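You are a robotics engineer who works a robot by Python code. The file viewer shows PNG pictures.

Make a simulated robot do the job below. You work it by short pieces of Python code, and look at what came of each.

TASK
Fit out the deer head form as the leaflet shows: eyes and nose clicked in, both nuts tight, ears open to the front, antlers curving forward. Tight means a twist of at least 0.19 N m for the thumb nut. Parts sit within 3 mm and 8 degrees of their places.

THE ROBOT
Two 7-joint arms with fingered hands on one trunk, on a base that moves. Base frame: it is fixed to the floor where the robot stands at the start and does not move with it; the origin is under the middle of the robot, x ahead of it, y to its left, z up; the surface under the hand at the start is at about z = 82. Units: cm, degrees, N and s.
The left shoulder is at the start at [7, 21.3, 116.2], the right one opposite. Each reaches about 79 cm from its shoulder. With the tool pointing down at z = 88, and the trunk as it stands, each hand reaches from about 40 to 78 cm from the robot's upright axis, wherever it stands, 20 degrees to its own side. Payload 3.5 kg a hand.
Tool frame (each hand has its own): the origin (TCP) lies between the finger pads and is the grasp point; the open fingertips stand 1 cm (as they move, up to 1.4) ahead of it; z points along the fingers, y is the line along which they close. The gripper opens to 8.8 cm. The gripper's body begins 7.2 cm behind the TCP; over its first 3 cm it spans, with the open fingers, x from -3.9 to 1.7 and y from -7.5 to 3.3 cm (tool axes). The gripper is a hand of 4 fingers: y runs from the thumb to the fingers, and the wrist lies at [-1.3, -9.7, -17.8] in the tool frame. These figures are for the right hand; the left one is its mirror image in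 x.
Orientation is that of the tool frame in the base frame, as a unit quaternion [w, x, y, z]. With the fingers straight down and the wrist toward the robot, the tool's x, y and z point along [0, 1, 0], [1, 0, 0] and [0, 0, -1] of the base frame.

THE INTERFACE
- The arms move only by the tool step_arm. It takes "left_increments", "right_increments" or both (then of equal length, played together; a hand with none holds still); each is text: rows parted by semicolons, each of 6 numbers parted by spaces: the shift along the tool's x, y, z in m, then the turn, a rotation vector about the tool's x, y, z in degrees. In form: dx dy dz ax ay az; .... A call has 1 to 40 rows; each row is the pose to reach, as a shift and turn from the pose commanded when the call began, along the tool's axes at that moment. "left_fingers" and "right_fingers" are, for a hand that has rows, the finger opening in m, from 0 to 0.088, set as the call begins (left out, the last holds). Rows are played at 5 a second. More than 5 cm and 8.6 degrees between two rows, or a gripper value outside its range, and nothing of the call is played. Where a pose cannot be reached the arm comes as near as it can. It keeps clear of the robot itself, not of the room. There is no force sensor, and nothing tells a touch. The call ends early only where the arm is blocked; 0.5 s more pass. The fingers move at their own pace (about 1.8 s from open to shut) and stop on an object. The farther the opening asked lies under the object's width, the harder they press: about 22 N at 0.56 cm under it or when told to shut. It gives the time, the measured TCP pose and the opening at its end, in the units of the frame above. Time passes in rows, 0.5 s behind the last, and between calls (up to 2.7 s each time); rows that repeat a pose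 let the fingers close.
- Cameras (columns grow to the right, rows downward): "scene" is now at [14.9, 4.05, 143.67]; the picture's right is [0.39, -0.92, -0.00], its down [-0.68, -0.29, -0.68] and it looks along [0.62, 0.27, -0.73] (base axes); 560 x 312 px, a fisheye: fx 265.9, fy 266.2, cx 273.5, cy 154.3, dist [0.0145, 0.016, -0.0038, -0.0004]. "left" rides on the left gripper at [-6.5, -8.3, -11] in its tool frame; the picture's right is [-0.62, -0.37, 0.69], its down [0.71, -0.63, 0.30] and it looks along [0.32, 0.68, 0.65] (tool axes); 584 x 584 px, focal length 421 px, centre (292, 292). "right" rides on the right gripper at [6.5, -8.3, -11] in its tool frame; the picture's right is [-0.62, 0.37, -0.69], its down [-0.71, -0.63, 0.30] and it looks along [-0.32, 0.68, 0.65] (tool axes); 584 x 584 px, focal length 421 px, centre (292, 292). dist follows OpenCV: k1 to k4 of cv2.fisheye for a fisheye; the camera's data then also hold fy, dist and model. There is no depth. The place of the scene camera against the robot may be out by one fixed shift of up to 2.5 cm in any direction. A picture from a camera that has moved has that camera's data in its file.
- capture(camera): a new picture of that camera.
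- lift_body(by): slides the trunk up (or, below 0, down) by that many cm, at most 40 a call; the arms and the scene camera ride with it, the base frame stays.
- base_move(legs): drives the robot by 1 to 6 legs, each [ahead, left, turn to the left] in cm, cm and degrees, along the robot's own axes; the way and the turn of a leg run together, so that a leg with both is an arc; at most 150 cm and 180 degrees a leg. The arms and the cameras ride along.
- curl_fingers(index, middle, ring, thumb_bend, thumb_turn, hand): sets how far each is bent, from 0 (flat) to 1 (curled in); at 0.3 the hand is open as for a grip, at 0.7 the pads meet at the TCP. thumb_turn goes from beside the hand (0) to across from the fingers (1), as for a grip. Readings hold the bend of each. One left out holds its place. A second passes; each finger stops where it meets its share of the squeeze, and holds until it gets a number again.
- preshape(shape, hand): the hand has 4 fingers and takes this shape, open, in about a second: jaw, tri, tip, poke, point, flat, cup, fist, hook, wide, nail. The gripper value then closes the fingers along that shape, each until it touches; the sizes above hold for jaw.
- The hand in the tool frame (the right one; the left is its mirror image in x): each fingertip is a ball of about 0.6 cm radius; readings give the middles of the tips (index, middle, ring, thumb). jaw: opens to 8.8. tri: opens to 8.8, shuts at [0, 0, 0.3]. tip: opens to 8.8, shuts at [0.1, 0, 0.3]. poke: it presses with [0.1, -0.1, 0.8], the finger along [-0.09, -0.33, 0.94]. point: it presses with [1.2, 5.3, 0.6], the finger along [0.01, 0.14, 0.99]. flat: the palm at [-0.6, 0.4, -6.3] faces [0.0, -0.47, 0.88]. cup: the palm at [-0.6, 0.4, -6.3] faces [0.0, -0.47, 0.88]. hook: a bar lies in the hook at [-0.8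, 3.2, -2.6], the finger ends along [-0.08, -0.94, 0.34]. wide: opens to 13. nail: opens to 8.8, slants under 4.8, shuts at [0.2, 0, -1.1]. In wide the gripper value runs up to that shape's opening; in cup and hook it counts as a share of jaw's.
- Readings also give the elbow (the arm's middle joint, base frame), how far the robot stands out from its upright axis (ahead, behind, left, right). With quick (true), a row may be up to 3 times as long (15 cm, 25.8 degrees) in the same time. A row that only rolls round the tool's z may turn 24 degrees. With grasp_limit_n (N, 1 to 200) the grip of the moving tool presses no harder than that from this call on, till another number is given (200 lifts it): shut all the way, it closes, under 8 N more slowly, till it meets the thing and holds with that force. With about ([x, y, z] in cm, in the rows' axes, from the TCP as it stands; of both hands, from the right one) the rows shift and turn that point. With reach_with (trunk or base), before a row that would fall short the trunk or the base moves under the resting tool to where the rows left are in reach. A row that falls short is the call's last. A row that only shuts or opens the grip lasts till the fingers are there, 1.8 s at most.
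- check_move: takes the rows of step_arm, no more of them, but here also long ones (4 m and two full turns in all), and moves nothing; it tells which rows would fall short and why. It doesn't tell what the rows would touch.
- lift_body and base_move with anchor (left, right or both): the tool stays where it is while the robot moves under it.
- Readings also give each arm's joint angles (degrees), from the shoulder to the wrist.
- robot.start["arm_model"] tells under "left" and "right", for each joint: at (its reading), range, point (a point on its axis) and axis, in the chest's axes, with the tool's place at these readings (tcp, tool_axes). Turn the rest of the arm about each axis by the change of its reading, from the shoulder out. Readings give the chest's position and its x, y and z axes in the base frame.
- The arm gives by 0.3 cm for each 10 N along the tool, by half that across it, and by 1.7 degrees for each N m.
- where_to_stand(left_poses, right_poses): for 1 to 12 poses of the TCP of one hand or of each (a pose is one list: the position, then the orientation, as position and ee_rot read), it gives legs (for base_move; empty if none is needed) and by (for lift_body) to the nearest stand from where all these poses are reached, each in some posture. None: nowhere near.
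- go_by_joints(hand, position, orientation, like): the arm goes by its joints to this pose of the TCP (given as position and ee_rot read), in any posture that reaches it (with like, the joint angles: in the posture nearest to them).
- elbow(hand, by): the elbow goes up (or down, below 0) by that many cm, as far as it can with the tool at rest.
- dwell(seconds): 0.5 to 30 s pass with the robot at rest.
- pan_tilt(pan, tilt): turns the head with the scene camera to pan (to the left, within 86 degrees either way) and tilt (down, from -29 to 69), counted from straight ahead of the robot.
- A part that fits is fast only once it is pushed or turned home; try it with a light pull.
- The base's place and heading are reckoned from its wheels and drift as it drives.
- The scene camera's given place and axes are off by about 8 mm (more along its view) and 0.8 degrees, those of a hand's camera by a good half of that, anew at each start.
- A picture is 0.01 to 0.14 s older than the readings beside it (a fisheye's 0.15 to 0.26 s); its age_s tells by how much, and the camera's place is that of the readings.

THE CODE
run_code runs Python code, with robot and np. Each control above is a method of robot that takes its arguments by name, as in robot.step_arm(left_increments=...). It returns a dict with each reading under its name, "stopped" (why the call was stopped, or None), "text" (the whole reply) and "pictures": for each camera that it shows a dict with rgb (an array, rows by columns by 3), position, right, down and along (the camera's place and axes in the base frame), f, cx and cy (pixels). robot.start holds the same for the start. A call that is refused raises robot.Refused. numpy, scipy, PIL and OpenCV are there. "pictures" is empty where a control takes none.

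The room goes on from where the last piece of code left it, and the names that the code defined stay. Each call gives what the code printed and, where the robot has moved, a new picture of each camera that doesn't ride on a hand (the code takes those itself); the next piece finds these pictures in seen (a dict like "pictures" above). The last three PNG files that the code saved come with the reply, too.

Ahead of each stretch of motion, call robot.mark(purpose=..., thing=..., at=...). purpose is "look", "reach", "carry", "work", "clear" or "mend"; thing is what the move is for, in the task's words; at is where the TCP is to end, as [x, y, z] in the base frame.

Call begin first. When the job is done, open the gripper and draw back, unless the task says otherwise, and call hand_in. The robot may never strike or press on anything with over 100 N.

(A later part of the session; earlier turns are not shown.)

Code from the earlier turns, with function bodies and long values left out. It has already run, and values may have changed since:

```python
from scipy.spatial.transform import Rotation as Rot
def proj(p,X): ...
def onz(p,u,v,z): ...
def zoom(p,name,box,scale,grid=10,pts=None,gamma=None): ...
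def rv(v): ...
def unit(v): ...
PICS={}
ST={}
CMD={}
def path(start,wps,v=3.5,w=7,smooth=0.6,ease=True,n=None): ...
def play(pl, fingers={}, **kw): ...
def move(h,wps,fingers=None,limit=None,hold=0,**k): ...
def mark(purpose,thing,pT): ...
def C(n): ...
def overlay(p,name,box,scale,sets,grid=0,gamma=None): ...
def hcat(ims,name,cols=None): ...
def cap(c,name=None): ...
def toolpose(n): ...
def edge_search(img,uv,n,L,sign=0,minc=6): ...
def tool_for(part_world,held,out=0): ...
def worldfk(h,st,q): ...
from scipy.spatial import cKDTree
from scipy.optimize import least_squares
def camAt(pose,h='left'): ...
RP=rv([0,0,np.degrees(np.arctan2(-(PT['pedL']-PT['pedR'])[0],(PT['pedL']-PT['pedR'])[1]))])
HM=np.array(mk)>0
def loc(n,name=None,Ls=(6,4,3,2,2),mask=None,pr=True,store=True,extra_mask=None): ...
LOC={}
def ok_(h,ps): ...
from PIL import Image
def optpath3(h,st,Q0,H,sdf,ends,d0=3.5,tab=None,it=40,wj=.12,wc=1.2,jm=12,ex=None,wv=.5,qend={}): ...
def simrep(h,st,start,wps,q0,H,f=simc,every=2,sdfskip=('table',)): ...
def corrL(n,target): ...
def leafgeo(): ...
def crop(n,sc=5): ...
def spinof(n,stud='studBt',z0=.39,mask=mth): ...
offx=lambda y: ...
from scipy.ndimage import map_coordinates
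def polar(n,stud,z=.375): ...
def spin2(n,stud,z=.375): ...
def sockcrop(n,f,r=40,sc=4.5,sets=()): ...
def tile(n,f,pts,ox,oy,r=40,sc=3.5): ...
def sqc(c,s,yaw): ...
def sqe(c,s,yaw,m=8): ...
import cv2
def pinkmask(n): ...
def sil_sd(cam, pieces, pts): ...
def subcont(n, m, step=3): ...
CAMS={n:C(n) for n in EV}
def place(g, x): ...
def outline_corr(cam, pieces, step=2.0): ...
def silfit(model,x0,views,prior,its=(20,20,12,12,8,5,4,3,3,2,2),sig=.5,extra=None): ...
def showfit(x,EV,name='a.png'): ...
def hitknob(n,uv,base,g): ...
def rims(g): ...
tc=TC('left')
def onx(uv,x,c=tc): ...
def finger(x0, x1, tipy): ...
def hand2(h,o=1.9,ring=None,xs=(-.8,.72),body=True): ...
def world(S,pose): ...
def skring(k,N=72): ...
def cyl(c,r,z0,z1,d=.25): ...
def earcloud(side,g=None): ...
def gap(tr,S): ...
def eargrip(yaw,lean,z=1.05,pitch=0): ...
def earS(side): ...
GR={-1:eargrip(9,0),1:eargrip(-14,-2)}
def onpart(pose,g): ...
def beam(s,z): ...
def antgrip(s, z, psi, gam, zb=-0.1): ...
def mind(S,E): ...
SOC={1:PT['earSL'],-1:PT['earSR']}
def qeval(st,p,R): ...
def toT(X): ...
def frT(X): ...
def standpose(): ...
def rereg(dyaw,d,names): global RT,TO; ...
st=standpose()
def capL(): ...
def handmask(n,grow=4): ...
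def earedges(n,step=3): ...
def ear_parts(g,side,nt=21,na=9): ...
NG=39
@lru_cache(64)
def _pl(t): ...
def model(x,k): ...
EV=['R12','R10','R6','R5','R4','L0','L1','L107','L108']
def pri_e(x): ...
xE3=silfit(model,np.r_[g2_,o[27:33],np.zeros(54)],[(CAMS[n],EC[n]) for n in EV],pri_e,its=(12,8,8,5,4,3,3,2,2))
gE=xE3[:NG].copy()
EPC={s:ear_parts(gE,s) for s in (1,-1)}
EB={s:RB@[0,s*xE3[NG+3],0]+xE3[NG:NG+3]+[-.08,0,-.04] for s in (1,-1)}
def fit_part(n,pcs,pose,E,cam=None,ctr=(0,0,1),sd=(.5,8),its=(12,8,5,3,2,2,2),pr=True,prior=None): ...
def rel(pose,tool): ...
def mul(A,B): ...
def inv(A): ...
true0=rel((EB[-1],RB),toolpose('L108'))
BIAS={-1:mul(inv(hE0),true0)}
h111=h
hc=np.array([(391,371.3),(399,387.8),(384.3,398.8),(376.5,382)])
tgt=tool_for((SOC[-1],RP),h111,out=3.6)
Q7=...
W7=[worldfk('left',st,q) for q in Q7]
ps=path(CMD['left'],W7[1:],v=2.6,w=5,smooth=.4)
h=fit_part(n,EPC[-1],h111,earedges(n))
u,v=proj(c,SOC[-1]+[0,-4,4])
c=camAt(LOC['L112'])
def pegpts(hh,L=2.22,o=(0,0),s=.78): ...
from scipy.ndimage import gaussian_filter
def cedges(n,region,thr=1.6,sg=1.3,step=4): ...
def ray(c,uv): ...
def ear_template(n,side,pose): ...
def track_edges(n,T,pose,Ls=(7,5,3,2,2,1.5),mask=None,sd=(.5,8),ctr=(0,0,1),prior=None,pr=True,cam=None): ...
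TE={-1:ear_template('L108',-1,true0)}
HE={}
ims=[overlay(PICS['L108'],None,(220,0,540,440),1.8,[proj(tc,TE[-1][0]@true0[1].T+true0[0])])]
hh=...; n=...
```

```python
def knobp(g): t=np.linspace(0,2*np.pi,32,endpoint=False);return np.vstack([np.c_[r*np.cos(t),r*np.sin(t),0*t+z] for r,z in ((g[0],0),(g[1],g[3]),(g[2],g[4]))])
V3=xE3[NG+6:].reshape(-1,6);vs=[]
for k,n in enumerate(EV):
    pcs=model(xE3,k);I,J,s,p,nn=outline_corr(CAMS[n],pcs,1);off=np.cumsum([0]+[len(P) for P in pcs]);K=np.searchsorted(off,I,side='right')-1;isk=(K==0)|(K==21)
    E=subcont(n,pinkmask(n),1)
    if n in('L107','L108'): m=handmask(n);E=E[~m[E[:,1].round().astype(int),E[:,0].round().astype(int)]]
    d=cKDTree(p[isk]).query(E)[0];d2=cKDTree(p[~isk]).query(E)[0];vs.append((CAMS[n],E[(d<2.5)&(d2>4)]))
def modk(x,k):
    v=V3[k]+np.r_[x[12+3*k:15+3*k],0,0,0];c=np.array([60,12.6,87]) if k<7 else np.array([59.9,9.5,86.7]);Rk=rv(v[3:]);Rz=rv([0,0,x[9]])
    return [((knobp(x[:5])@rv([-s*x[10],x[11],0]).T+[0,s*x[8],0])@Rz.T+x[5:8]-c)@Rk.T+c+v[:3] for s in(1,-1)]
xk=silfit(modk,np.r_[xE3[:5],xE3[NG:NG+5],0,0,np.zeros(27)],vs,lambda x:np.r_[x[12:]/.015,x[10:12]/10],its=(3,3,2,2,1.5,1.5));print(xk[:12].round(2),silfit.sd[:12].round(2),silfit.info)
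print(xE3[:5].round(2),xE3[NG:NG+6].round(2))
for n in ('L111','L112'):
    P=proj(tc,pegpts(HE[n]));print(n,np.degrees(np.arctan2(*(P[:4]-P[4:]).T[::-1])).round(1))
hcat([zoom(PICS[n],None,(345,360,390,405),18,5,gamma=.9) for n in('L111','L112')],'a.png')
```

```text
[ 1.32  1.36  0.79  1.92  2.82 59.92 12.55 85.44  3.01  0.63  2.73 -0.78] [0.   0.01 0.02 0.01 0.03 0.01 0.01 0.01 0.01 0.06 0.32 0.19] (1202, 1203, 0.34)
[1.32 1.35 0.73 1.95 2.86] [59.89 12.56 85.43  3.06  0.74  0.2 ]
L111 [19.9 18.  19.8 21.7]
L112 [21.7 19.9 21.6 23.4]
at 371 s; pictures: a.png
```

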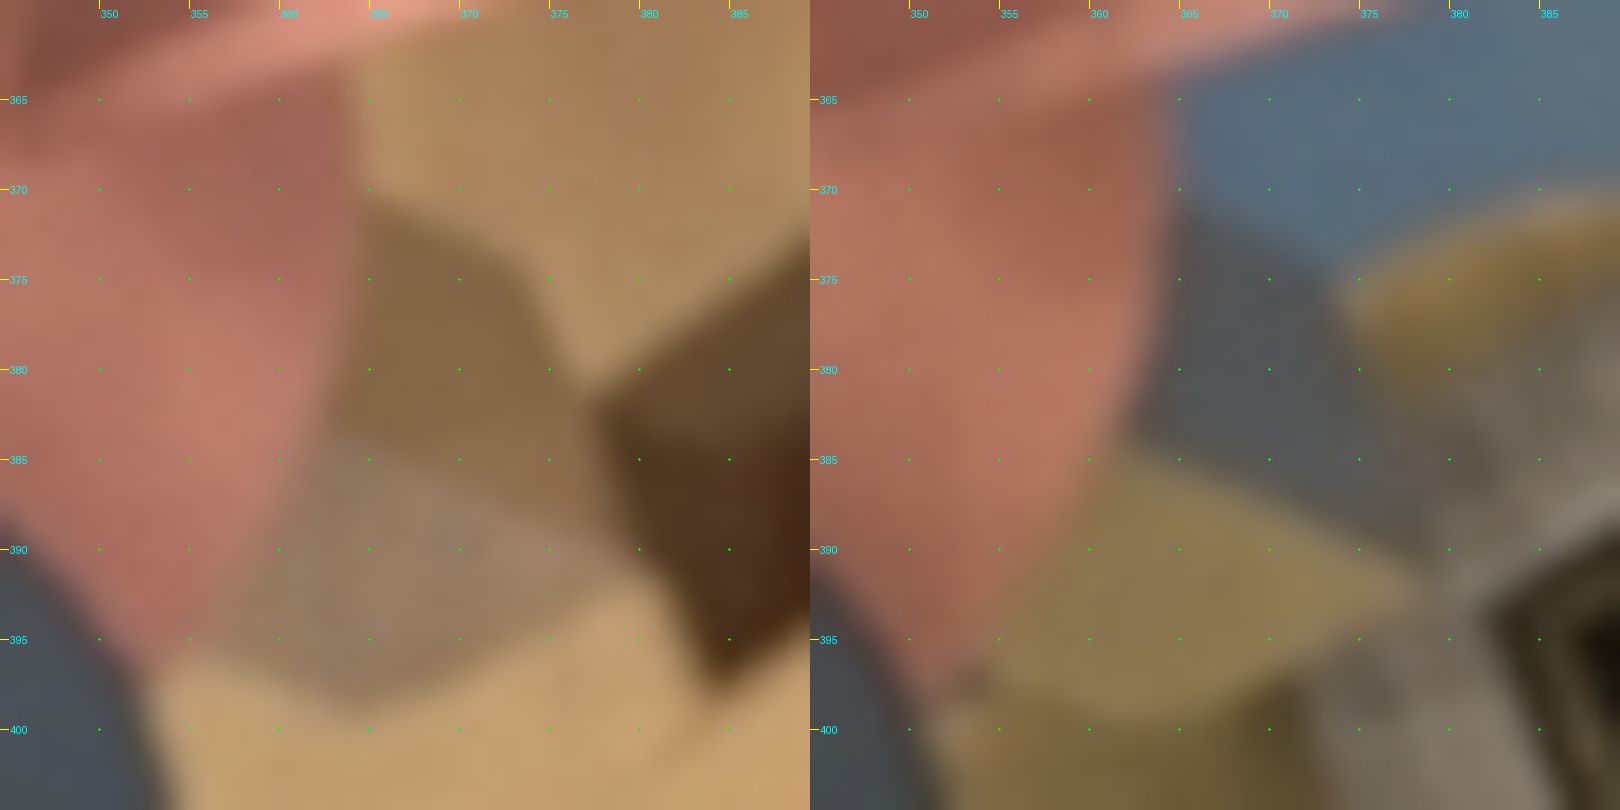

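```python
PKP={'L111':([(373.3,374.3),(380.4,391.0),(364.3,399.5)],[(362.3,383.4),(365.2,370.6),(355,396)]),'L112':([(373.7,375.2),(379.6,392.2),(363.3,400.3)],[(362,383.9),(365,371.2),(354,396.8)])}
def pegframe(x,side=-1):
    R=rv([-side*x[0],x[1],0])@rv([0,0,x[2]]);return np.array([x[5],-side*x[6],1.2])-R@[0,0,1.2],R
def res(x):
    r=[]
    for n,(cs,es) in PKP.items():
        hp=mul(HE[n],pegframe(x));P=proj(tc,pegpts(hp,x[3],s=x[4]));ix=[np.linalg.norm(P[:4]-p,axis=1).argmin() for p in cs]
        for i,p in zip(ix,cs): r+=list((P[i]-p)/.4)
        for i,p in zip((ix[1],ix[0],ix[2]),es): t=unit(P[i+4]-P[i]);r.append((t[0]*(p[1]-P[i][1])-t[1]*(p[0]-P[i][0]))/.35)
    return np.r_[r,(x[0]-2.7)/.5,(x[1]+.8)/1.2,x[2]/3,x[5:7]/.03]
s=least_squares(res,[2.7,0,0,2.2,.78,0,0]);print(s.x.round(2),np.sqrt(np.diag(np.linalg.inv(s.jac.T@s.jac))).round(2),s.fun.round(1));xPG=s.x;PEG={-1:pegframe(xPG)};LP=xPG[3]
def report_peg(n,side,hh,sock=None):
    sock=SOC[side] if sock is None else sock
    w=mul(LOC[n],mul(hh,PEG[side]));tip=w[0]-w[1][:,2]*LP
    print('   tip-socket',(RP.T@(tip-sock)).round(2),'base-socket',(RP.T@(w[0]-sock)).round(2),'rot',Rot.from_matrix(RP.T@w[1]).as_rotvec(degrees=True).round(1),'tool-cmd',(LOC[n][0]-CMD['left'][0]).round(2));return w
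w=report_peg('L112',-1,HE['L112'])
```

```text
[ 3.03  0.66  1.35  2.45  0.79 -0.03  0.02] [0.45 0.61 0.65 0.07 0.01 0.03 0.02] [-0.2  0.5 -1.8  0.5  0.   1.8  0.6  0.2  1.4  0.5 -0.4 -0.4 -0.4  1.3 -0.3 -0.3 -1.8 -2.3  0.7  1.2  0.5 -1.   0.7]
   tip-socket [0.42 0.34 1.08] base-socket [0.5  0.21 3.53] rot [ 3.2  2.  -2.1] tool-cmd [ 0.42  0.05 -0.01]
at 371 s; pictures: none, as the robot has not moved
```

```python
def peg_tool(n,side,hh,dz,sock=None,dxy=(0,0)):
    # command that sets the peg square over the socket with the knob's base dz above it
    sock=SOC[side] if sock is None else sock
    return corrL(n,tool_for((sock+RP@[*dxy,0],RP),mul(hh,PEG[side]),out=dz))
def loc2(n,side,hh,pr=True):
    m=handmask(n)|(cv2.dilate(pinkmask(n).astype('uint8'),np.ones((5,5)))>0);pm=np.zeros((584,584),'uint8');hp=mul(hh,PEG[side])
    loc(n,mask=m,pr=False);t,R=LOC[n];dz=max(min(mul(LOC[n],hp)[0][2]-SOC[side][2],LP),.01)
    cv2.fillConvexPoly(pm,cv2.convexHull(proj(tc,np.vstack([sqc([0,0,-dz],.8,0),sqc([0,0,0],.8,0)])@hp[1].T+hp[0]).round().astype('int32')),1);m|=cv2.dilate(pm,np.ones((5,5)))>0
    a=PICS[n]['rgb'].astype(float);P=[];T=[];cp=camAt(LOC[n])['position']
    for s_,inner in ((1.88,0),(.83,1)):
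        q=sqc(SOC[side],s_,1.1)
        for k in range(4):
            A,B=q[k],q[(k+1)%4];out=unit((A+B)/2-SOC[side]);far=out@(cp-A)<0
            if far!=bool(inner): P+=[A+(B-A)*f for f in np.linspace(.15,.85,6)];T+=[unit(B-A)]*6
    P,T=np.array(P),np.array(T);x=np.zeros(3)
    for L in (3,2,1.5):
        c=camAt((t+x,R));uv=proj(c,P);d=proj(c,P+.01*T)-uv;nn=np.c_[d[:,1],-d[:,0]]/np.linalg.norm(d,axis=1)[:,None];e,ok=edge_search(a,uv,nn,L,0,2);iv=np.clip(uv.astype(int),0,583);ok&=~m[iv[:,1],iv[:,0]]
        x=least_squares(lambda x:np.r_[(((proj(camAt((t+x,R)),P)-e)*nn).sum(1)/.7)[ok],x/.03],x,loss='cauchy',f_scale=2).x
    LOC[n]=(t+x,R)
    if pr: print('   socket edges',ok.sum(),'shift',x.round(2))
def look_ear(side,h0,name='a.png'):
    n=capL();hh=track_edges(n,TE[side],h0);HE[n]=hh;d=rel(hh,h0);print('   moved in hand',d[0].round(2),Rot.from_matrix(d[1]).as_rotvec(degrees=True).round(1),ST['left_fingertips']);loc2(n,side,hh);report_peg(n,side,hh)
    c=camAt(LOC[n]);u,v=proj(c,SOC[side]);hp=mul(hh,PEG[side]);pp=np.vstack([sqe([0,0,-LP],.79,0,3),sqc([0,0,-LP+.5],.79,0),sqc([0,0,-LP+1],.79,0)])@hp[1].T+hp[0]
    box=(u-45,v-40,u+35,v+40);hcat([overlay(PICS[n],None,box,8,[proj(c,sqe(SOC[side],.83,1.1,3)),proj(c,sqe(SOC[side],1.88,1.1,4)),proj(tc,pp)],gamma=.7),zoom(PICS[n],None,box,8,0,gamma=.7),overlay(PICS[n],None,(0,0,584,584),1.09,[track_edges.uv])],name);return n,hh
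loc2('L112',-1,HE['L112']);report_peg('L112',-1,HE['L112'])
tg=peg_tool('L112',-1,HE['L112'],LP+.22);move('left',[tg],v=.45,w=2)
n,h=look_ear(-1,HE['L112'])
```

```text
socket edges 20 shift [-0.01 -0.01 -0.01]
   tip-socket [0.4  0.34 1.07] base-socket [0.48 0.2  3.52] rot [ 3.2  2.  -2.1] tool-cmd [ 0.41  0.04 -0.02]
left at [ 77.72 -37.   103.79] err [ 0.24  0.17 -0.01] rot err [ 0.06  0.25 -0.01] open 1.81 q [114.6, -11.1, -20.9, 55.9, 3.4, -28.1, 47.4]
L113 345 of 457 med 0.24 sd [0.   0.01 0.01 0.11 0.05 0.06]
   moved in hand [-0.08  0.01  0.09] [0.6 0.8 0.5] [[-0.64, 2.18, 0.65], [0.98, 1.77, 0.66], [2.35, 5.26, -0.05], [0.05, -1.17, 0.39]]
   socket edges 8 shift [-0.02  0.01 -0.  ]
   tip-socket [-0.27  0.04  0.38] base-socket [-0.22  0.01  2.84] rot [0.6 1.  0.6] tool-cmd [0.28 0.03 0.05]
at 372 s; pictures: scene, a.png
```

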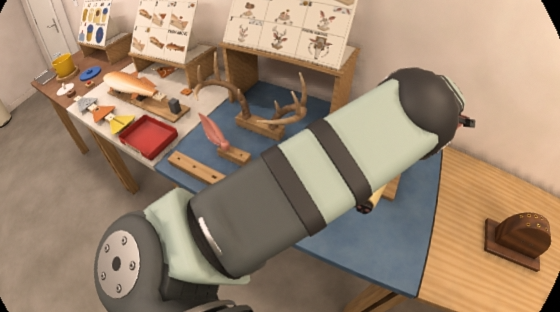

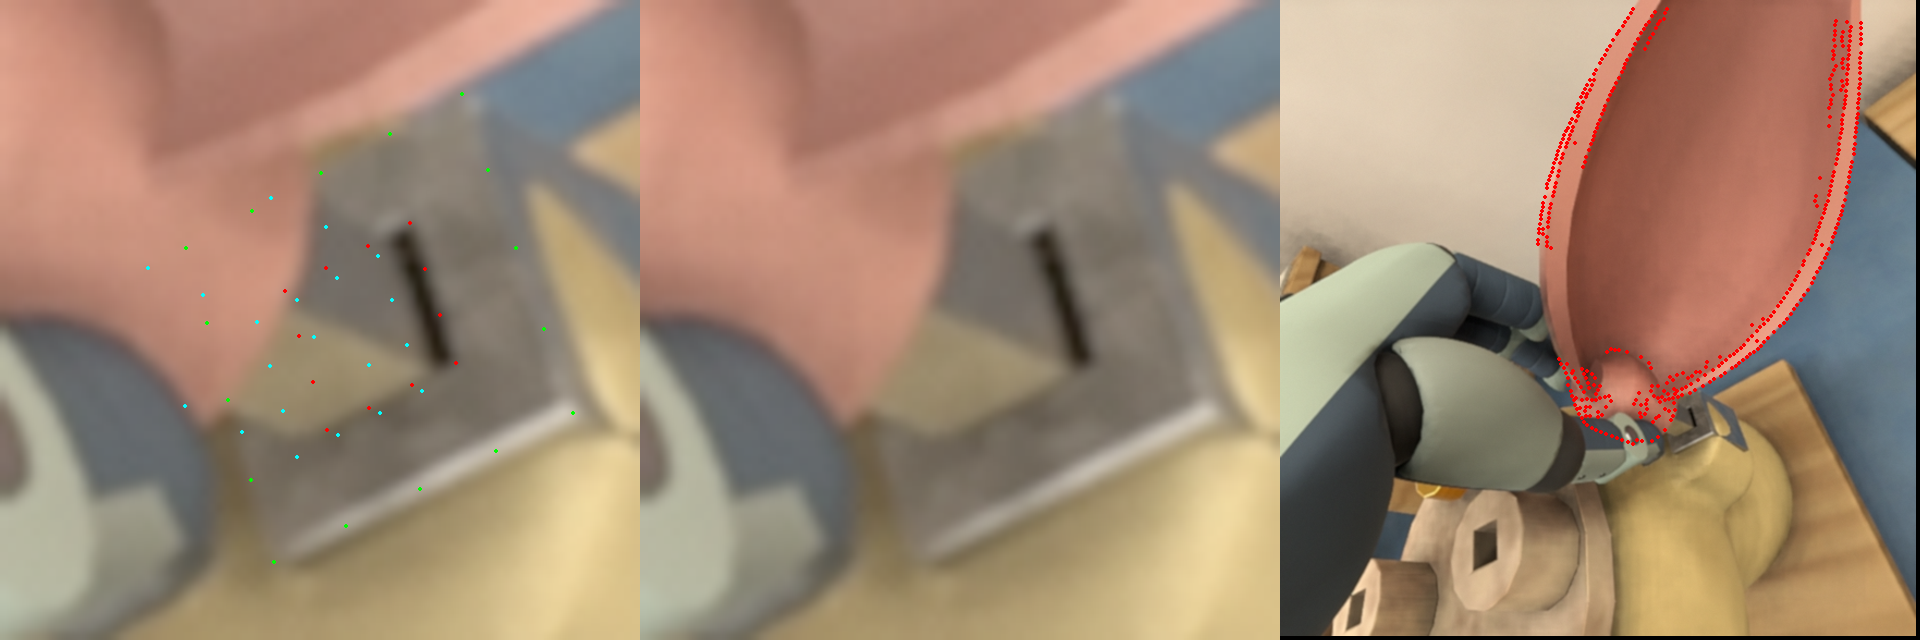

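```python
def pegT(side,hh,zmin=None,s=.785,L=None,pf=None,top=-1.2):
    # visible edge samples of the peg in the part's frame
    pf=pf or PEG[side];L=L or LP;hp=mul(hh,pf);cp=hp[1].T@(tc['position']-hp[0]);q=sqc([0,0,-L],s,0);X=[];D=[];lo=-L if zmin is None else max(-L,zmin)
    vis=[unit(np.r_[((q[k]+q[(k+1)%4])/2)[:2],0])@(cp-q[k])>0 for k in range(4)]
    for k in range(4):
        A,B=q[k],q[(k+1)%4]
        if vis[k] and lo==-L: X+=[A+(B-A)*f for f in np.linspace(.15,.85,8)];D+=[unit(B-A)*.05]*8
        if vis[k] or vis[k-1]:
            for z in np.arange(lo+.12,top+(.4 if vis[k] and vis[k-1] else -.35),.1): X.append(np.r_[A[:2],z]);D.append([0,0,.05])
    if not X: return np.zeros((0,3)),np.zeros((0,3)),np.zeros(0,bool)
    return np.array(X)@pf[1].T+pf[0],np.array(D)@pf[1].T,np.ones(len(X),bool)
def track_ear(n,side,h0,zmin=None,pr=True):
    T=TE[side];keep=(np.hypot(T[0][:,0],T[0][:,1])>1.0)|(T[0][:,2]>3)|~T[2];T=tuple(x[keep] for x in T);P=pegT(side,h0,zmin)
    T=tuple(np.concatenate([a]+[b]*4) for a,b in zip(T,P));return track_edges(n,T,h0,Ls=(4,3,2,2,1.5),sd=(.03,1.),pr=pr)
for n_,h0_ in (('L111',HE['L111']),('L112',HE['L112']),('L113',HE['L112'])):
    hh=track_ear(n_,-1,h0_);d=rel(hh,h0_);print(d[0].round(2),Rot.from_matrix(d[1]).as_rotvec(degrees=True).round(1))
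HE['L113']=hh;loc2('L113',-1,hh);report_peg('L113',-1,hh)
def pegview(n,side,hh,name='a.png'):
    c=camAt(LOC[n]);u,v=proj(c,SOC[side]);hp=mul(hh,PEG[side]);pp=np.vstack([sqc([0,0,-LP+z],.785,0) for z in (0,.4,.8)])@hp[1].T+hp[0]
    box=(u-42,v-36,u+30,v+36);hcat([overlay(PICS[n],None,box,8,[proj(c,sqe(SOC[side],.83,1.1,2)),proj(c,sqe(SOC[side],1.88,1.1,4)),proj(tc,pp)],gamma=.7),zoom(PICS[n],None,box,8,0,gamma=.7),overlay(PICS[n],None,(0,0,584,584),.98,[track_edges.uv])],name)
pegview('L113',-1,hh)
def look_ear(side,h0,name='a.png',zmin=None):
    n=capL();hh=track_ear(n,side,h0,zmin);HE[n]=hh;d=rel(hh,h0);print('   moved in hand',d[0].round(2),Rot.from_matrix(d[1]).as_rotvec(degrees=True).round(1),ST['left_fingertips']);loc2(n,side,hh);report_peg(n,side,hh);pegview(n,side,hh,name);return n,hh
```

```text
L111 547 of 633 med 0.23 sd [0.   0.   0.   0.07 0.02 0.05]
[ 0.02 -0.02 -0.03] [-0.2  0.4 -0.1]
L112 520 of 633 med 0.25 sd [0.   0.01 0.01 0.07 0.02 0.06]
[-0.03 -0.03  0.03] [ 0.1 -0.2  0.4]
L113 524 of 633 med 0.25 sd [0.   0.01 0.   0.07 0.02 0.05]
[-0.03 -0.02  0.03] [ 0.1 -0.3  0.3]
   socket edges 2 shift [-0.02 -0.   -0.01]
   tip-socket [-0.17 -0.04  0.32] base-socket [-0.17 -0.04  2.77] rot [ 0.1 -0.1  0.5] tool-cmd [0.28 0.02 0.05]
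at 372 s; pictures: a.png
```

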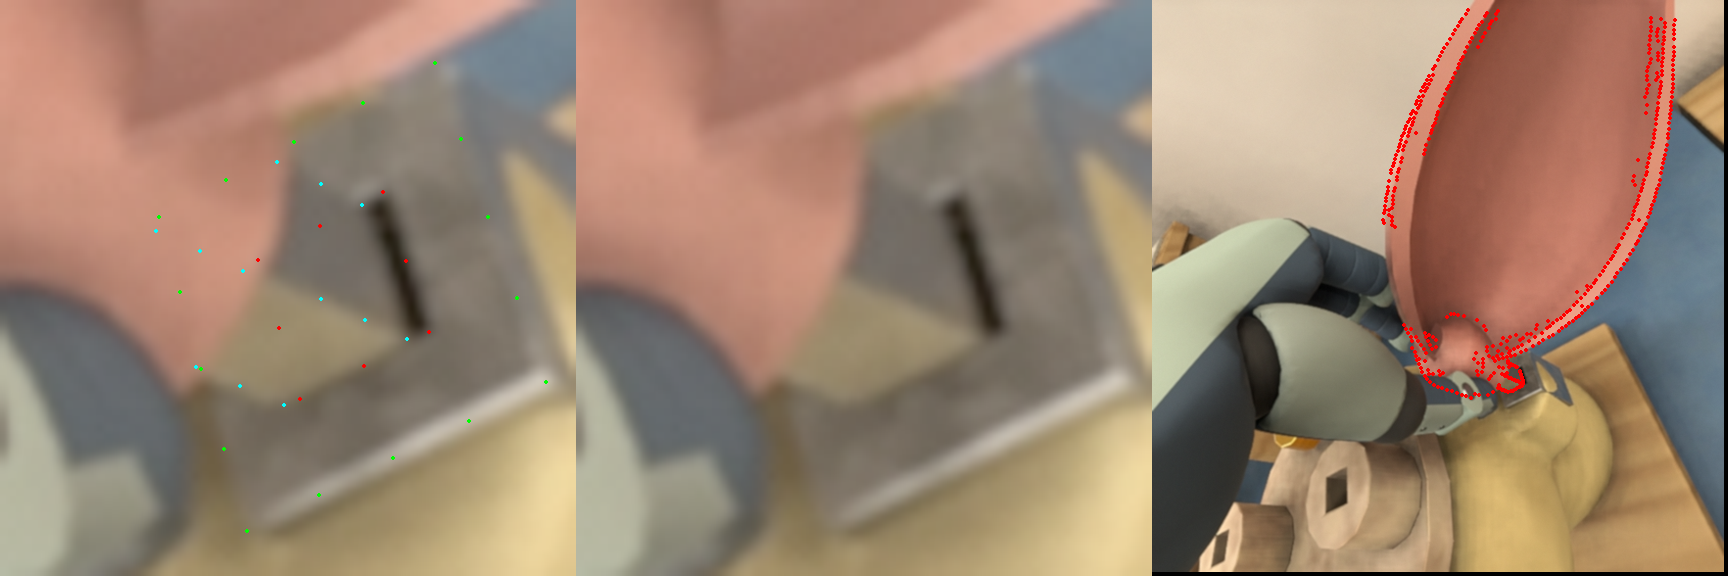

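```python
mark('work','ear',onpart((SOC[-1],RP),GR[-1])[0])
a_=peg_tool('L113',-1,hh,LP+.2);b_=peg_tool('L113',-1,hh,LP-.3)
play({'left':[a_,((a_[0]+b_[0])/2,b_[1]),b_]})
n,h=look_ear(-1,hh,zmin=-LP+.25)
```

```text
left at [ 77.87 -37.04 103.11] err [ 0.23  0.07 -0.07] rot err [-0.28 -0.06  0.09] open 1.81 q [113.8, -10.7, -20.8, 55.7, 3.3, -26.9, 47.2]
L114 424 of 541 med 0.25 sd [0.   0.   0.01 0.09 0.02 0.05]
   moved in hand [0.   0.02 0.02] [ 0.4 -0.6 -0.1] [[-0.64, 2.18, 0.65], [0.98, 1.77, 0.66], [2.35, 5.26, -0.05], [0.05, -1.17, 0.39]]
   socket edges 0 shift [0. 0. 0.]
   tip-socket [ 0.07  0.03 -0.32] base-socket [0.03 0.02 2.13] rot [ 0.2 -0.9  0. ] tool-cmd [0.29 0.03 0.  ]
at 373 s; pictures: scene, a.png
```

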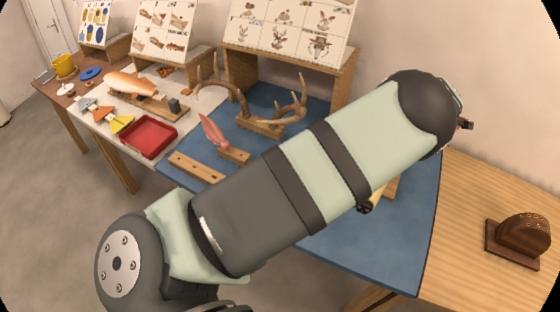

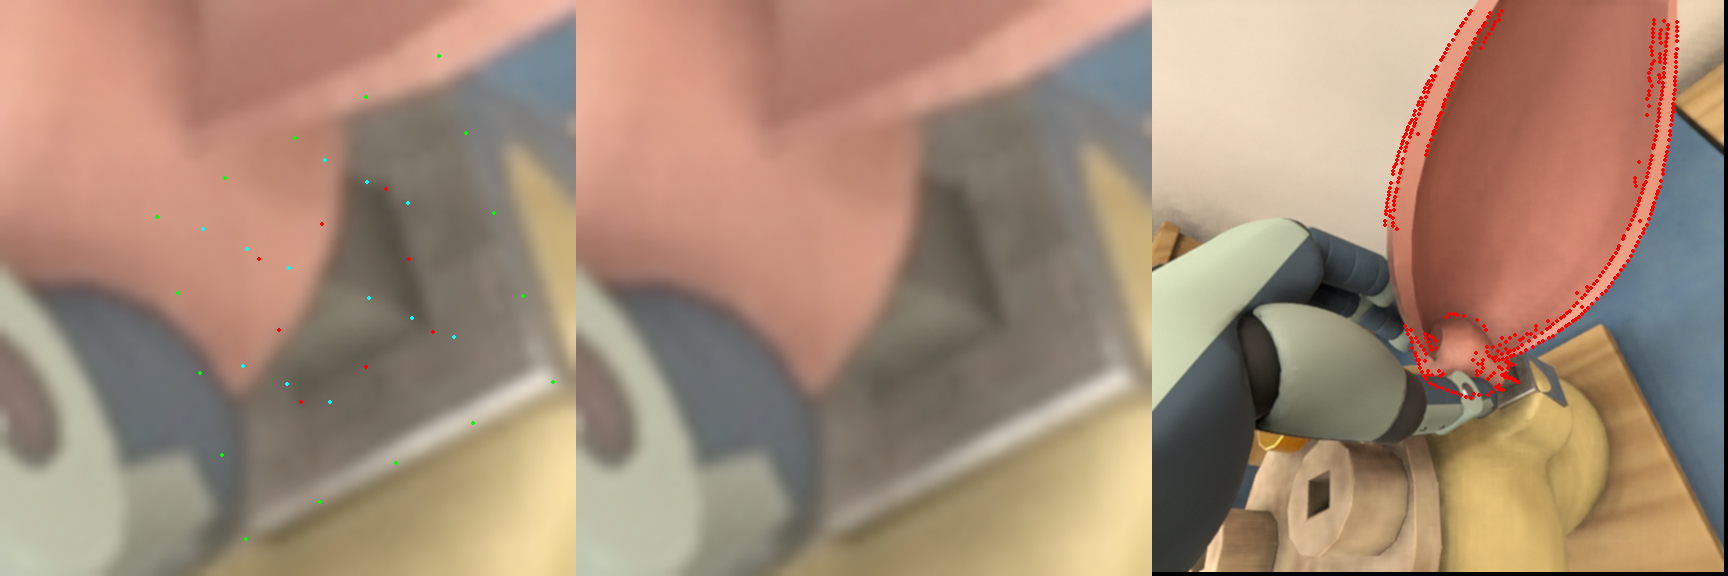

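```python
p0,R0=CMD['left'];move('left',[(p0+[-.02,-.01,-1.7],R0)],v=.45)
n,h=look_ear(-1,h,zmin=0)
```

```text
left at [ 77.87 -37.04 101.41] err [ 0.25  0.08 -0.07] rot err [-0.28 -0.06  0.09] open 1.81 q [112.1, -10.6, -20.6, 55.6, 3.9, -25.4, 47.5]
L115 339 of 441 med 0.24 sd [0.   0.01 0.01 0.1  0.06 0.06]
   moved in hand [-0.01  0.01  0.05] [-0.2  0.5  0.3] [[-0.73, 2.22, 0.59], [0.91, 1.91, 0.62], [2.35, 5.26, -0.05], [0.04, -0.99, 0.41]]
   socket edges 0 shift [0. 0. 0.]
   tip-socket [-0.03 -0.   -1.9 ] base-socket [-0.04  0.    0.55] rot [-0.  -0.4  0.3] tool-cmd [ 0.25 -0.    0.08]
at 374 s; pictures: scene, a.png
```

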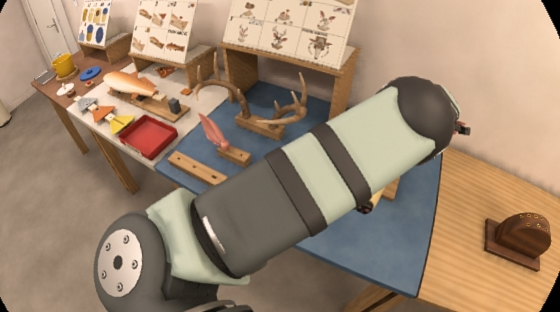

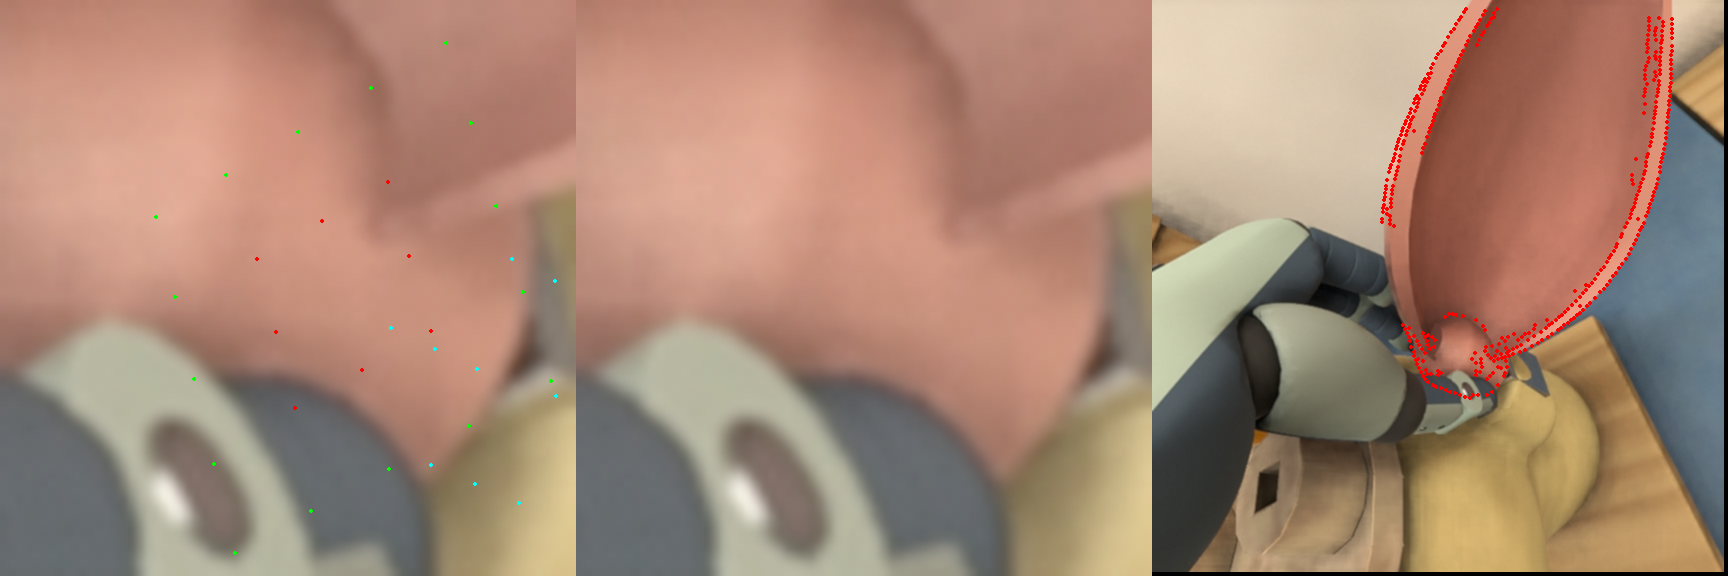

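```python
p0,R0=CMD['left'];play({'left':[(p0+[0,0,-z],R0) for z in (.35,.65,.95)]})
n,h=look_ear(-1,h,zmin=0)
```

```text
left at [ 77.84 -37.   101.05] err [0.21 0.13 0.52] rot err [-0.23 -0.63  0.11] open 1.81 q [110.9, -10.5, -20.7, 54.5, 4.4, -25.1, 47.6]
L116 337 of 441 med 0.24 sd [0.   0.01 0.01 0.11 0.06 0.06]
   moved in hand [0.06 0.01 0.  ] [ 0.7 -0.3 -0.7] [[-0.73, 2.22, 0.59], [1.02, 1.81, 0.69], [2.35, 5.26, -0.05], [0.04, -0.99, 0.41]]
   socket edges 0 shift [0. 0. 0.]
   tip-socket [ 0.11  0.   -2.23] base-socket [ 0.06 -0.03  0.22] rot [ 0.7 -1.2 -0.3] tool-cmd [ 0.28 -0.04  0.69]
at 375 s; pictures: scene, a.png
```

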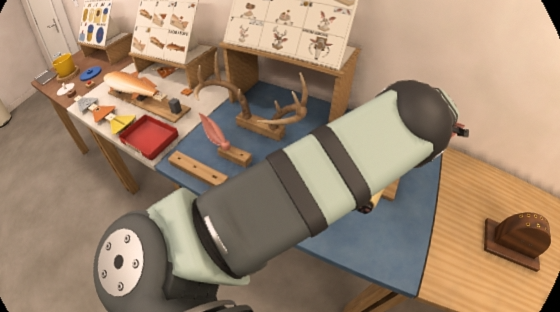

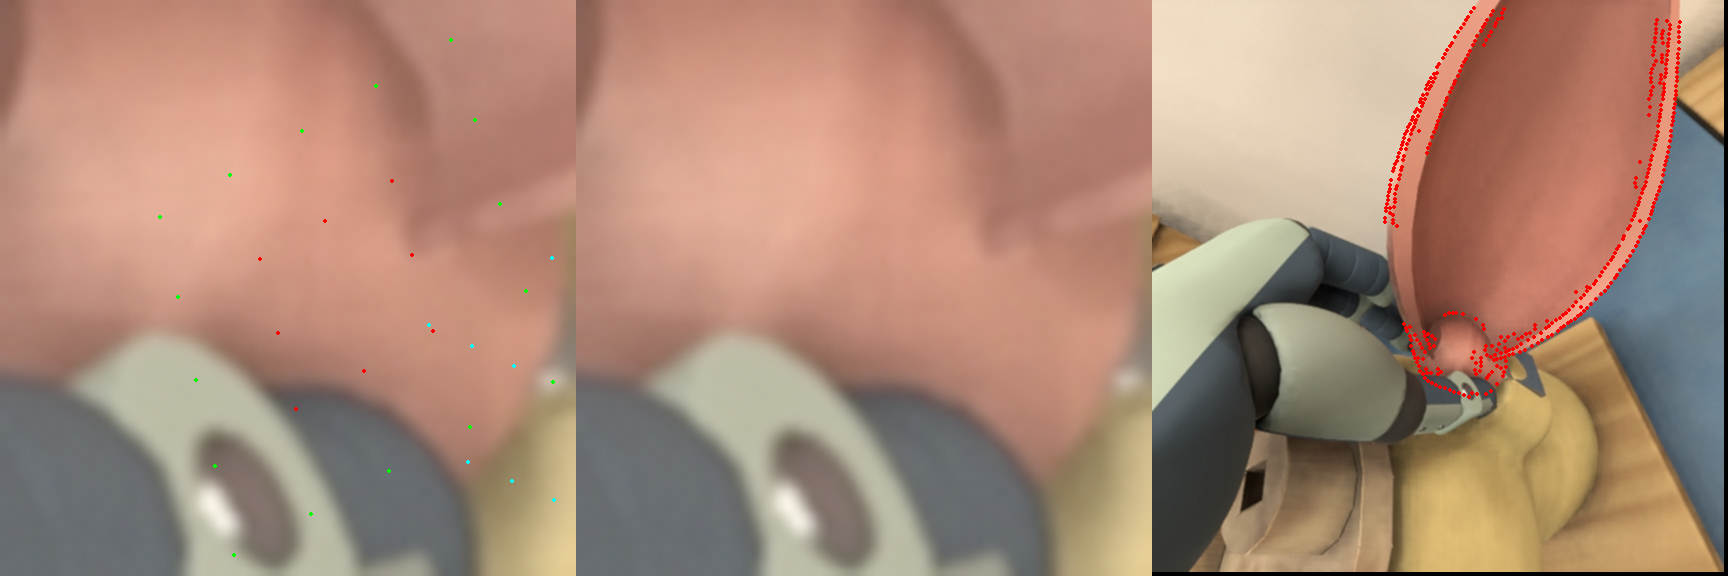

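```python
p0,R0=CMD['left'];pHome=p0+[0,0,.63];play({'left':[(pHome+[0,0,z],R0) for z in (-.1,.2)]})
n,h=look_ear(-1,h,zmin=0)
```

```text
left at [ 77.87 -37.1  101.28] err [ 0.25  0.03 -0.08] rot err [-0.19  0.02  0.14] open 1.81 q [111.6, -10.5, -20.5, 55.1, 4.1, -25.5, 47.4]
L117 329 of 441 med 0.24 sd [0.   0.01 0.01 0.09 0.05 0.06]
   moved in hand [-0.07 -0.01 -0.01] [0.3 1.  0.4] [[-0.81, 2.22, 0.66], [1.02, 1.81, 0.69], [2.35, 5.26, -0.05], [0.04, -0.99, 0.41]]
   socket edges 0 shift [0. 0. 0.]
   tip-socket [-0.05  0.01 -2.15] base-socket [-0.03 -0.04  0.31] rot [ 1.2  0.5 -0. ] tool-cmd [ 0.29 -0.05 -0.05]
at 376 s; pictures: scene, a.png
```

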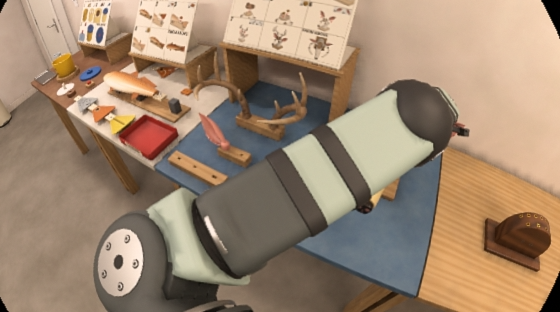

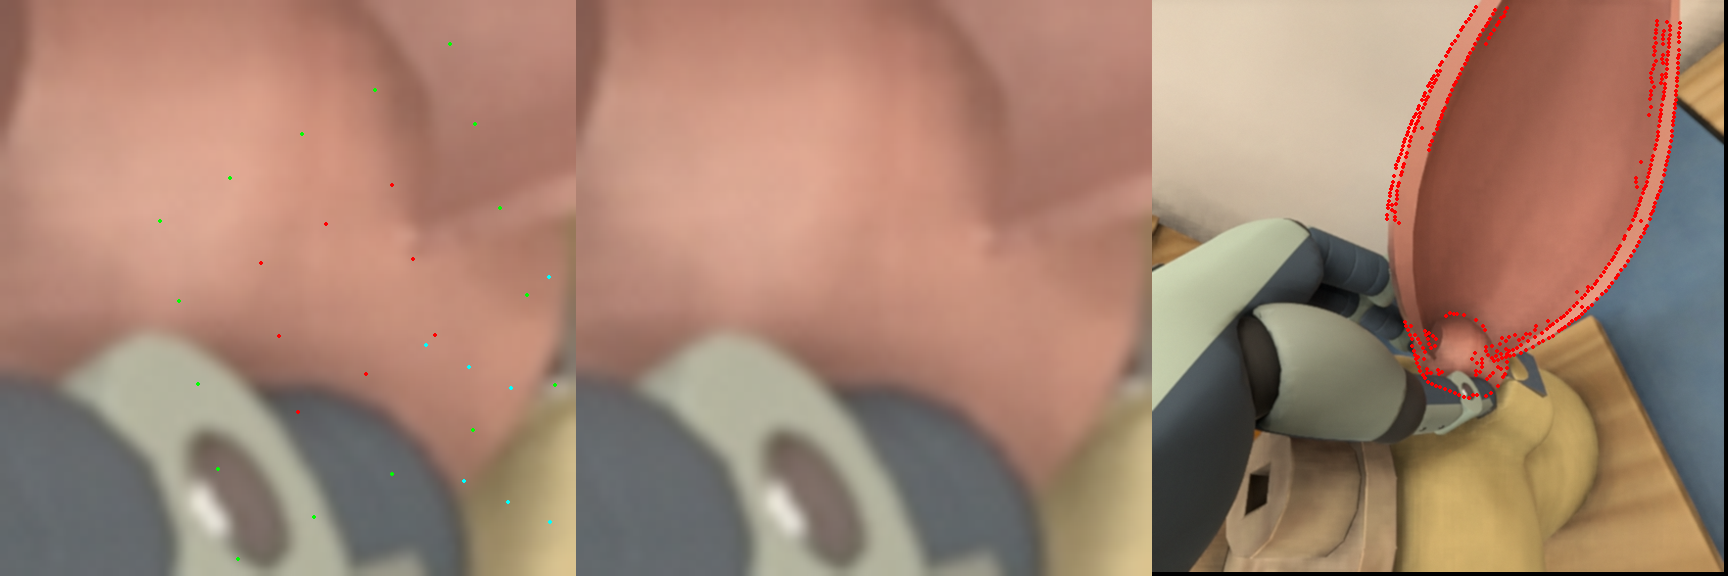

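```python
ims=[]
for n in ('L107','L108','L111','R12'):
    c=C(n);u,v=proj(c,np.array([59,8.3,84.5]));r=421/np.linalg.norm(c['position']-[59,8.3,84.5])*3.6
    ims.append(zoom(PICS[n],None,(u-r,v-r,u+r,v+r),270/r,10,gamma=.8))
hcat(ims[:3],'a.png')
n='L111';c=C(n);u,v=proj(c,EB[1]+[0,0,.5]);zoom(PICS[n],'b.png',(u-55,v-30,u+55,v+45),9,10,gamma=.8)
```

```text
at 376 s; pictures: a.png, b.png
```

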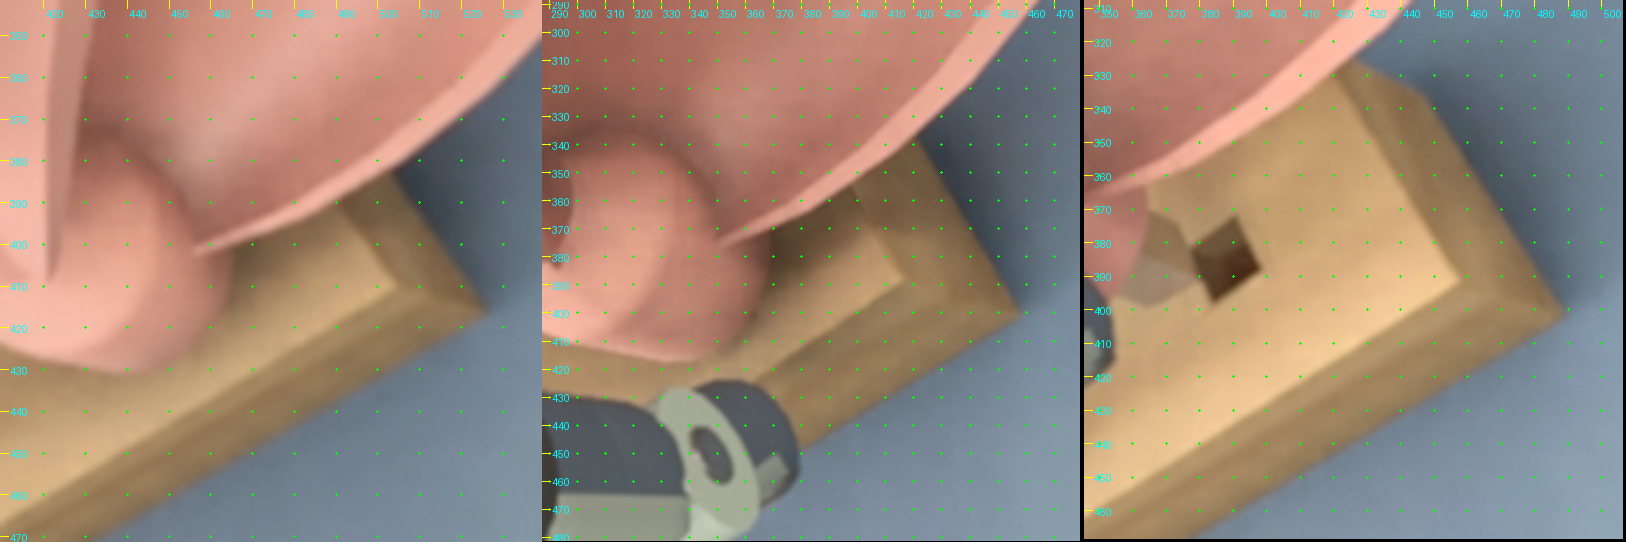

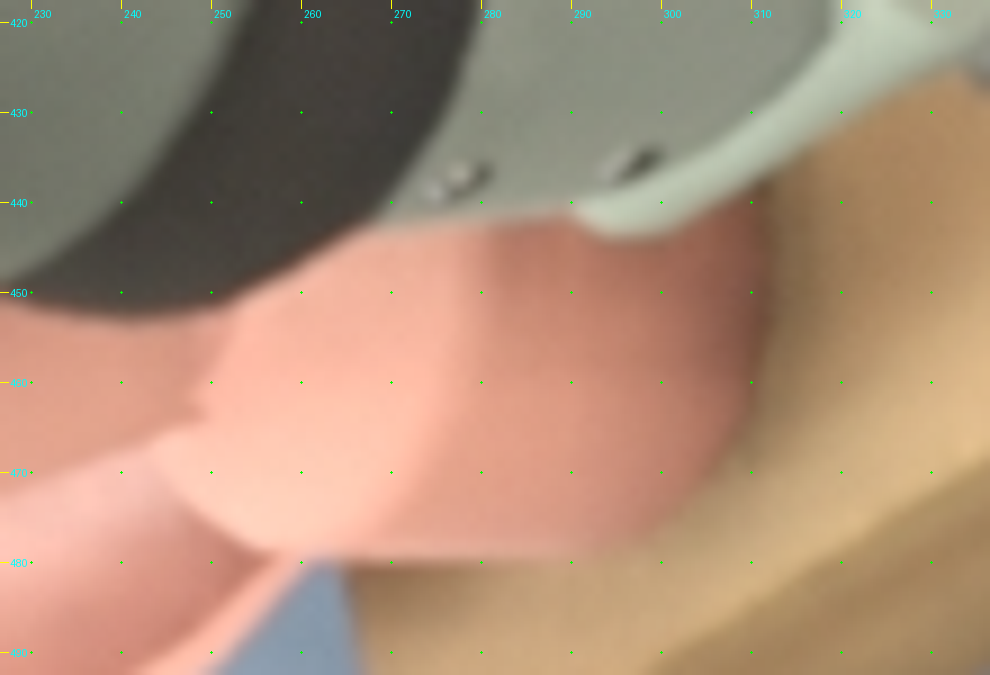

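```python
OB={'L107':((504.5,410),(527,416.5)),'L108':((417.3,388),(458.3,401)),'L111':((457.8,391.5),(489.5,402))}
s=least_squares(lambda x:np.concatenate([np.r_[proj(C(n),np.r_[x[:2],x[2]])-t_,proj(C(n),np.r_[x[:2],x[3]])-b_] for n,(t_,b_) in OB.items()]),[58,7,85,82]);print(s.x.round(2),s.fun.round(1))
for n,(t_,b_) in OB.items():
    p=onz(C(n),*b_,82.05);zz=least_squares(lambda z:proj(C(n),np.r_[p[:2],z])-t_,[85]).x;print(n,p.round(2),zz.round(2))
    if n=='L111': print('hole',np.mean([onz(C(n),*q,zz[0]) for q in hc],0).round(2),'rel corner',(np.mean([onz(C(n),*q,zz[0]) for q in hc],0)-p)[:2].round(2))
    if n=='L108': w=mul(toolpose(n),mul(true0,PEG[-1]));print('peg frame origin',w[0].round(2),(w[0]-np.r_[p[:2],zz]).round(2))
```

```text
[58.12  7.08 84.93 81.81] [ 0.2  0.2 -0.5  0.3 -0.3  0.2  0.4 -0.1  0.3 -0.4 -0.  -0.2]
Traceback (most recent call last):
  File "code280", line 4, in <module>
    p=onz(C(n),*b_,82.05);zz=least_squares(lambda z:proj(C(n),np.r_[p[:2],z])-t_,[85]).x;print(n,p.round(2),zz.round(2))
  File "code3", line 25, in onz
    o,d=ray(p,u,v); return o+d*(z-o[2])/d[2]
        ~~~^^^^^^^
TypeError: ray() takes 2 positional arguments but 3 were given
at 376 s; pictures: none, as the robot has not moved
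```

```python
_rays=ray
def ray(c,u,v=None):
    if v is None: return _rays(c,u)
    x,y=(u-c['cx'])/c['f'],(v-c['cy'])/c.get('fy',c['f'])
    if 'dist' in c:
        td=np.hypot(x,y);t=td;k=c['dist']
        for _ in range(10): t=td/(1+k[0]*t**2+k[1]*t**4+k[2]*t**6+k[3]*t**8)
        s=np.tan(t)/max(td,1e-9);x,y=x*s,y*s
    return np.array(c['position']),unit(c['along']+x*c['right']+y*c['down'])
print(proj(C('S36'),onz(C('S36'),400,120,100)))
for n,(t_,b_) in OB.items():
  for zt in (82.05,81.85):
    p=onz(C(n),*b_,zt);zz=least_squares(lambda z:proj(C(n),np.r_[p[:2],z])-t_,[85]).x;print(n,zt,p.round(2),zz.round(2))
    if n=='L111': print('   hole rel corner',(np.mean([onz(C(n),*q,zz[0]) for q in hc],0)-p)[:2].round(2),'side',np.linalg.norm(onz(C(n),*hc[0],zz[0])-onz(C(n),*hc[2],zz[0]))/2**.5)
    if n=='L108': w=mul(toolpose(n),mul(true0,PEG[-1]));print('   peg frame origin rel corner',(w[0]-np.r_[p[:2],zz]).round(2))
```

```text
[400. 120.]
L107 82.05 [58.07  7.   82.05] [85.23]
L107 81.85 [58.11  7.05 81.85] [85.05]
L108 82.05 [58.04  7.02 82.05] [85.09]
   peg frame origin rel corner [1.76 2.56 0.3 ]
L108 81.85 [58.11  7.08 81.85] [84.93]
   peg frame origin rel corner [1.69 2.5  0.46]
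L111 82.05 [58.04  7.03 82.05] [85.16]
   hole rel corner [1.77 2.52] side 0.8493726696068783
L111 81.85 [58.1   7.08 81.85] [84.99]
   hole rel corner [1.79 2.54] side 0.8583041279388928
at 376 s; pictures: none, as the robot has not moved
```

```python
play({'left':[(pHome+[0,0,.42],R0)]})
n,h=look_ear(-1,h,zmin=0)
```

```text
left at [ 77.79 -37.05 101.39] err [ 0.17  0.07 -0.19] rot err [-0.19  0.02  0.14] open 1.81 q [111.9, -10.6, -20.5, 55.2, 4.1, -25.6, 47.4]
L118 334 of 441 med 0.23 sd [0.   0.01 0.01 0.09 0.04 0.06]
   moved in hand [-0.02  0.01  0.  ] [0.6 0.7 0.1] [[-0.81, 2.22, 0.66], [1.0, 1.9, 0.7], [2.35, 5.26, -0.05], [0.04, -0.99, 0.41]]
   socket edges 0 shift [0. 0. 0.]
   tip-socket [-0.12 -0.01 -1.91] base-socket [-0.07 -0.08  0.54] rot [1.7 1.2 0.1] tool-cmd [ 0.27 -0.11 -0.04]
at 377 s; pictures: scene, a.png
```

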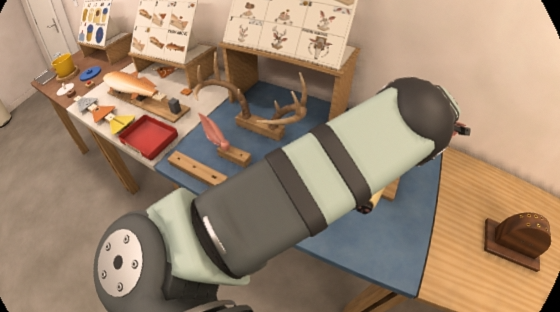

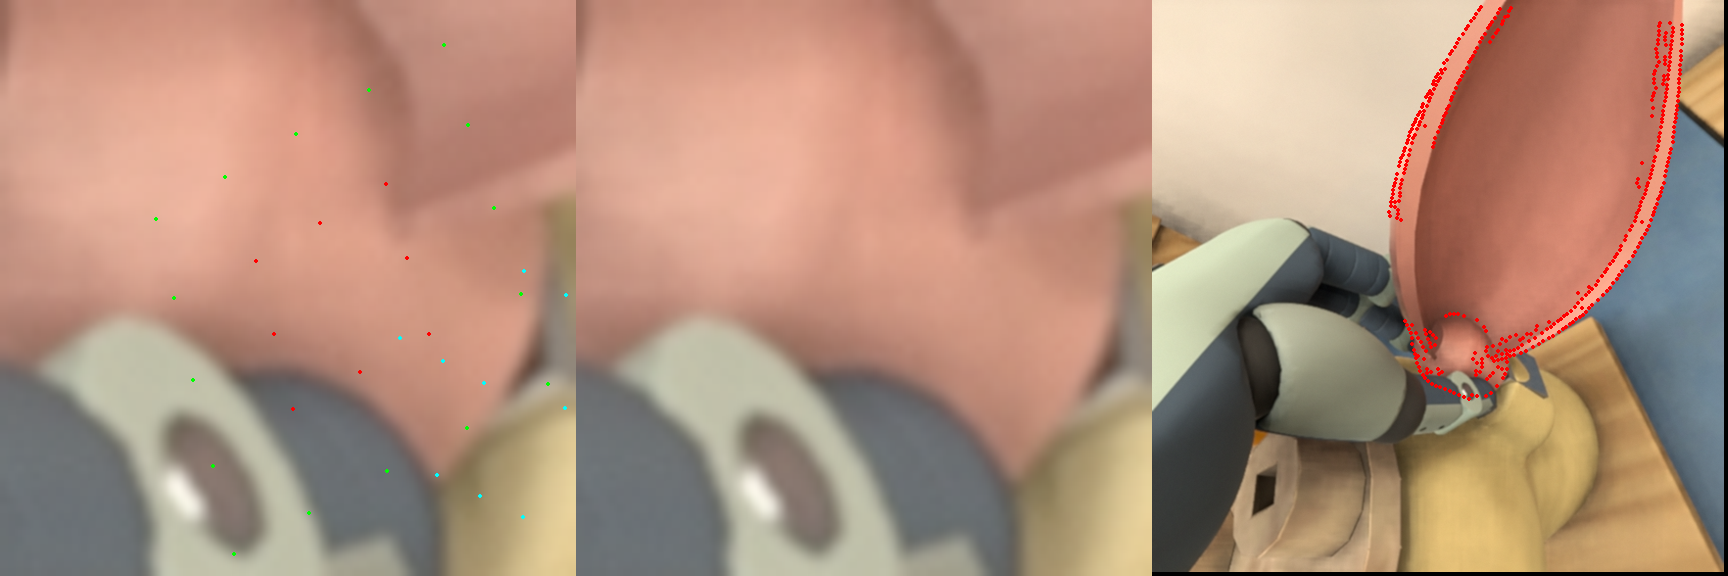

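```python
def leafview(n,b0,b1,s0,s1,ppc=26):
    c=C(n);u=np.linspace(b0,b1,int(abs(b1-b0)*ppc));s=np.linspace(s1,s0,int((s1-s0)*ppc));U,S_=np.meshgrid(u,s);th=np.radians(20)
    P=np.stack([84.3+S_*np.sin(th)-(U+10)*.015,U,109+S_*np.cos(th)],-1).reshape(-1,3);uv=proj(c,P);a=PICS[n]['rgb'].astype(float)
    return Image.fromarray(np.clip(np.stack([map_coordinates(a[...,k],[uv[:,1],uv[:,0]],order=3).reshape(U.shape) for k in range(3)],-1),0,255).astype('uint8'))
sc_=[]
for n in PICS:
    c=C(n)
    for nm,p in (('2',[94,12,135]),('3',[94,-3,135]),('6',[90,-3,125]),('7',[86,27,114])):
        p=np.array(p,float);d=p-c['position']
        if d@c['along']>5:
            u,v=proj(c,p);H_,W_=PICS[n]['rgb'].shape[:2]
            if 20<u<W_-20 and 15<v<H_-15 and (n[0]=='S' or not (HM if n[0]=='L' else HM[:,::-1])[int(v),int(u)]): sc_.append((nm,-round(c['f']/np.linalg.norm(d),1),n))
for nm in '2367': print(nm,[(x[2],-x[1]) for x in sorted(sc_) if x[0]==nm][:4])
hcat([leafview(n,36,-11,0,38,18) for n in ('R2','L0','R16','S0')],'a.png',2)
```

```text
2 [('R21', np.float64(5.7)), ('R22', np.float64(5.7)), ('R23', np.float64(5.7)), ('R24', np.float64(5.7))]
3 [('R26', np.float64(5.7)), ('R27', np.float64(4.2)), ('R28', np.float64(4.2)), ('R29', np.float64(4.2))]
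6 [('R2', np.float64(12.9)), ('R22', np.float64(7.5)), ('R23', np.float64(7.5)), ('R21', np.float64(7.4))]
7 [('L28', np.float64(13.5)), ('L1', np.float64(7.2)), ('L33', np.float64(6.2)), ('L44', np.float64(6.2))]
at 377 s; pictures: a.png
```

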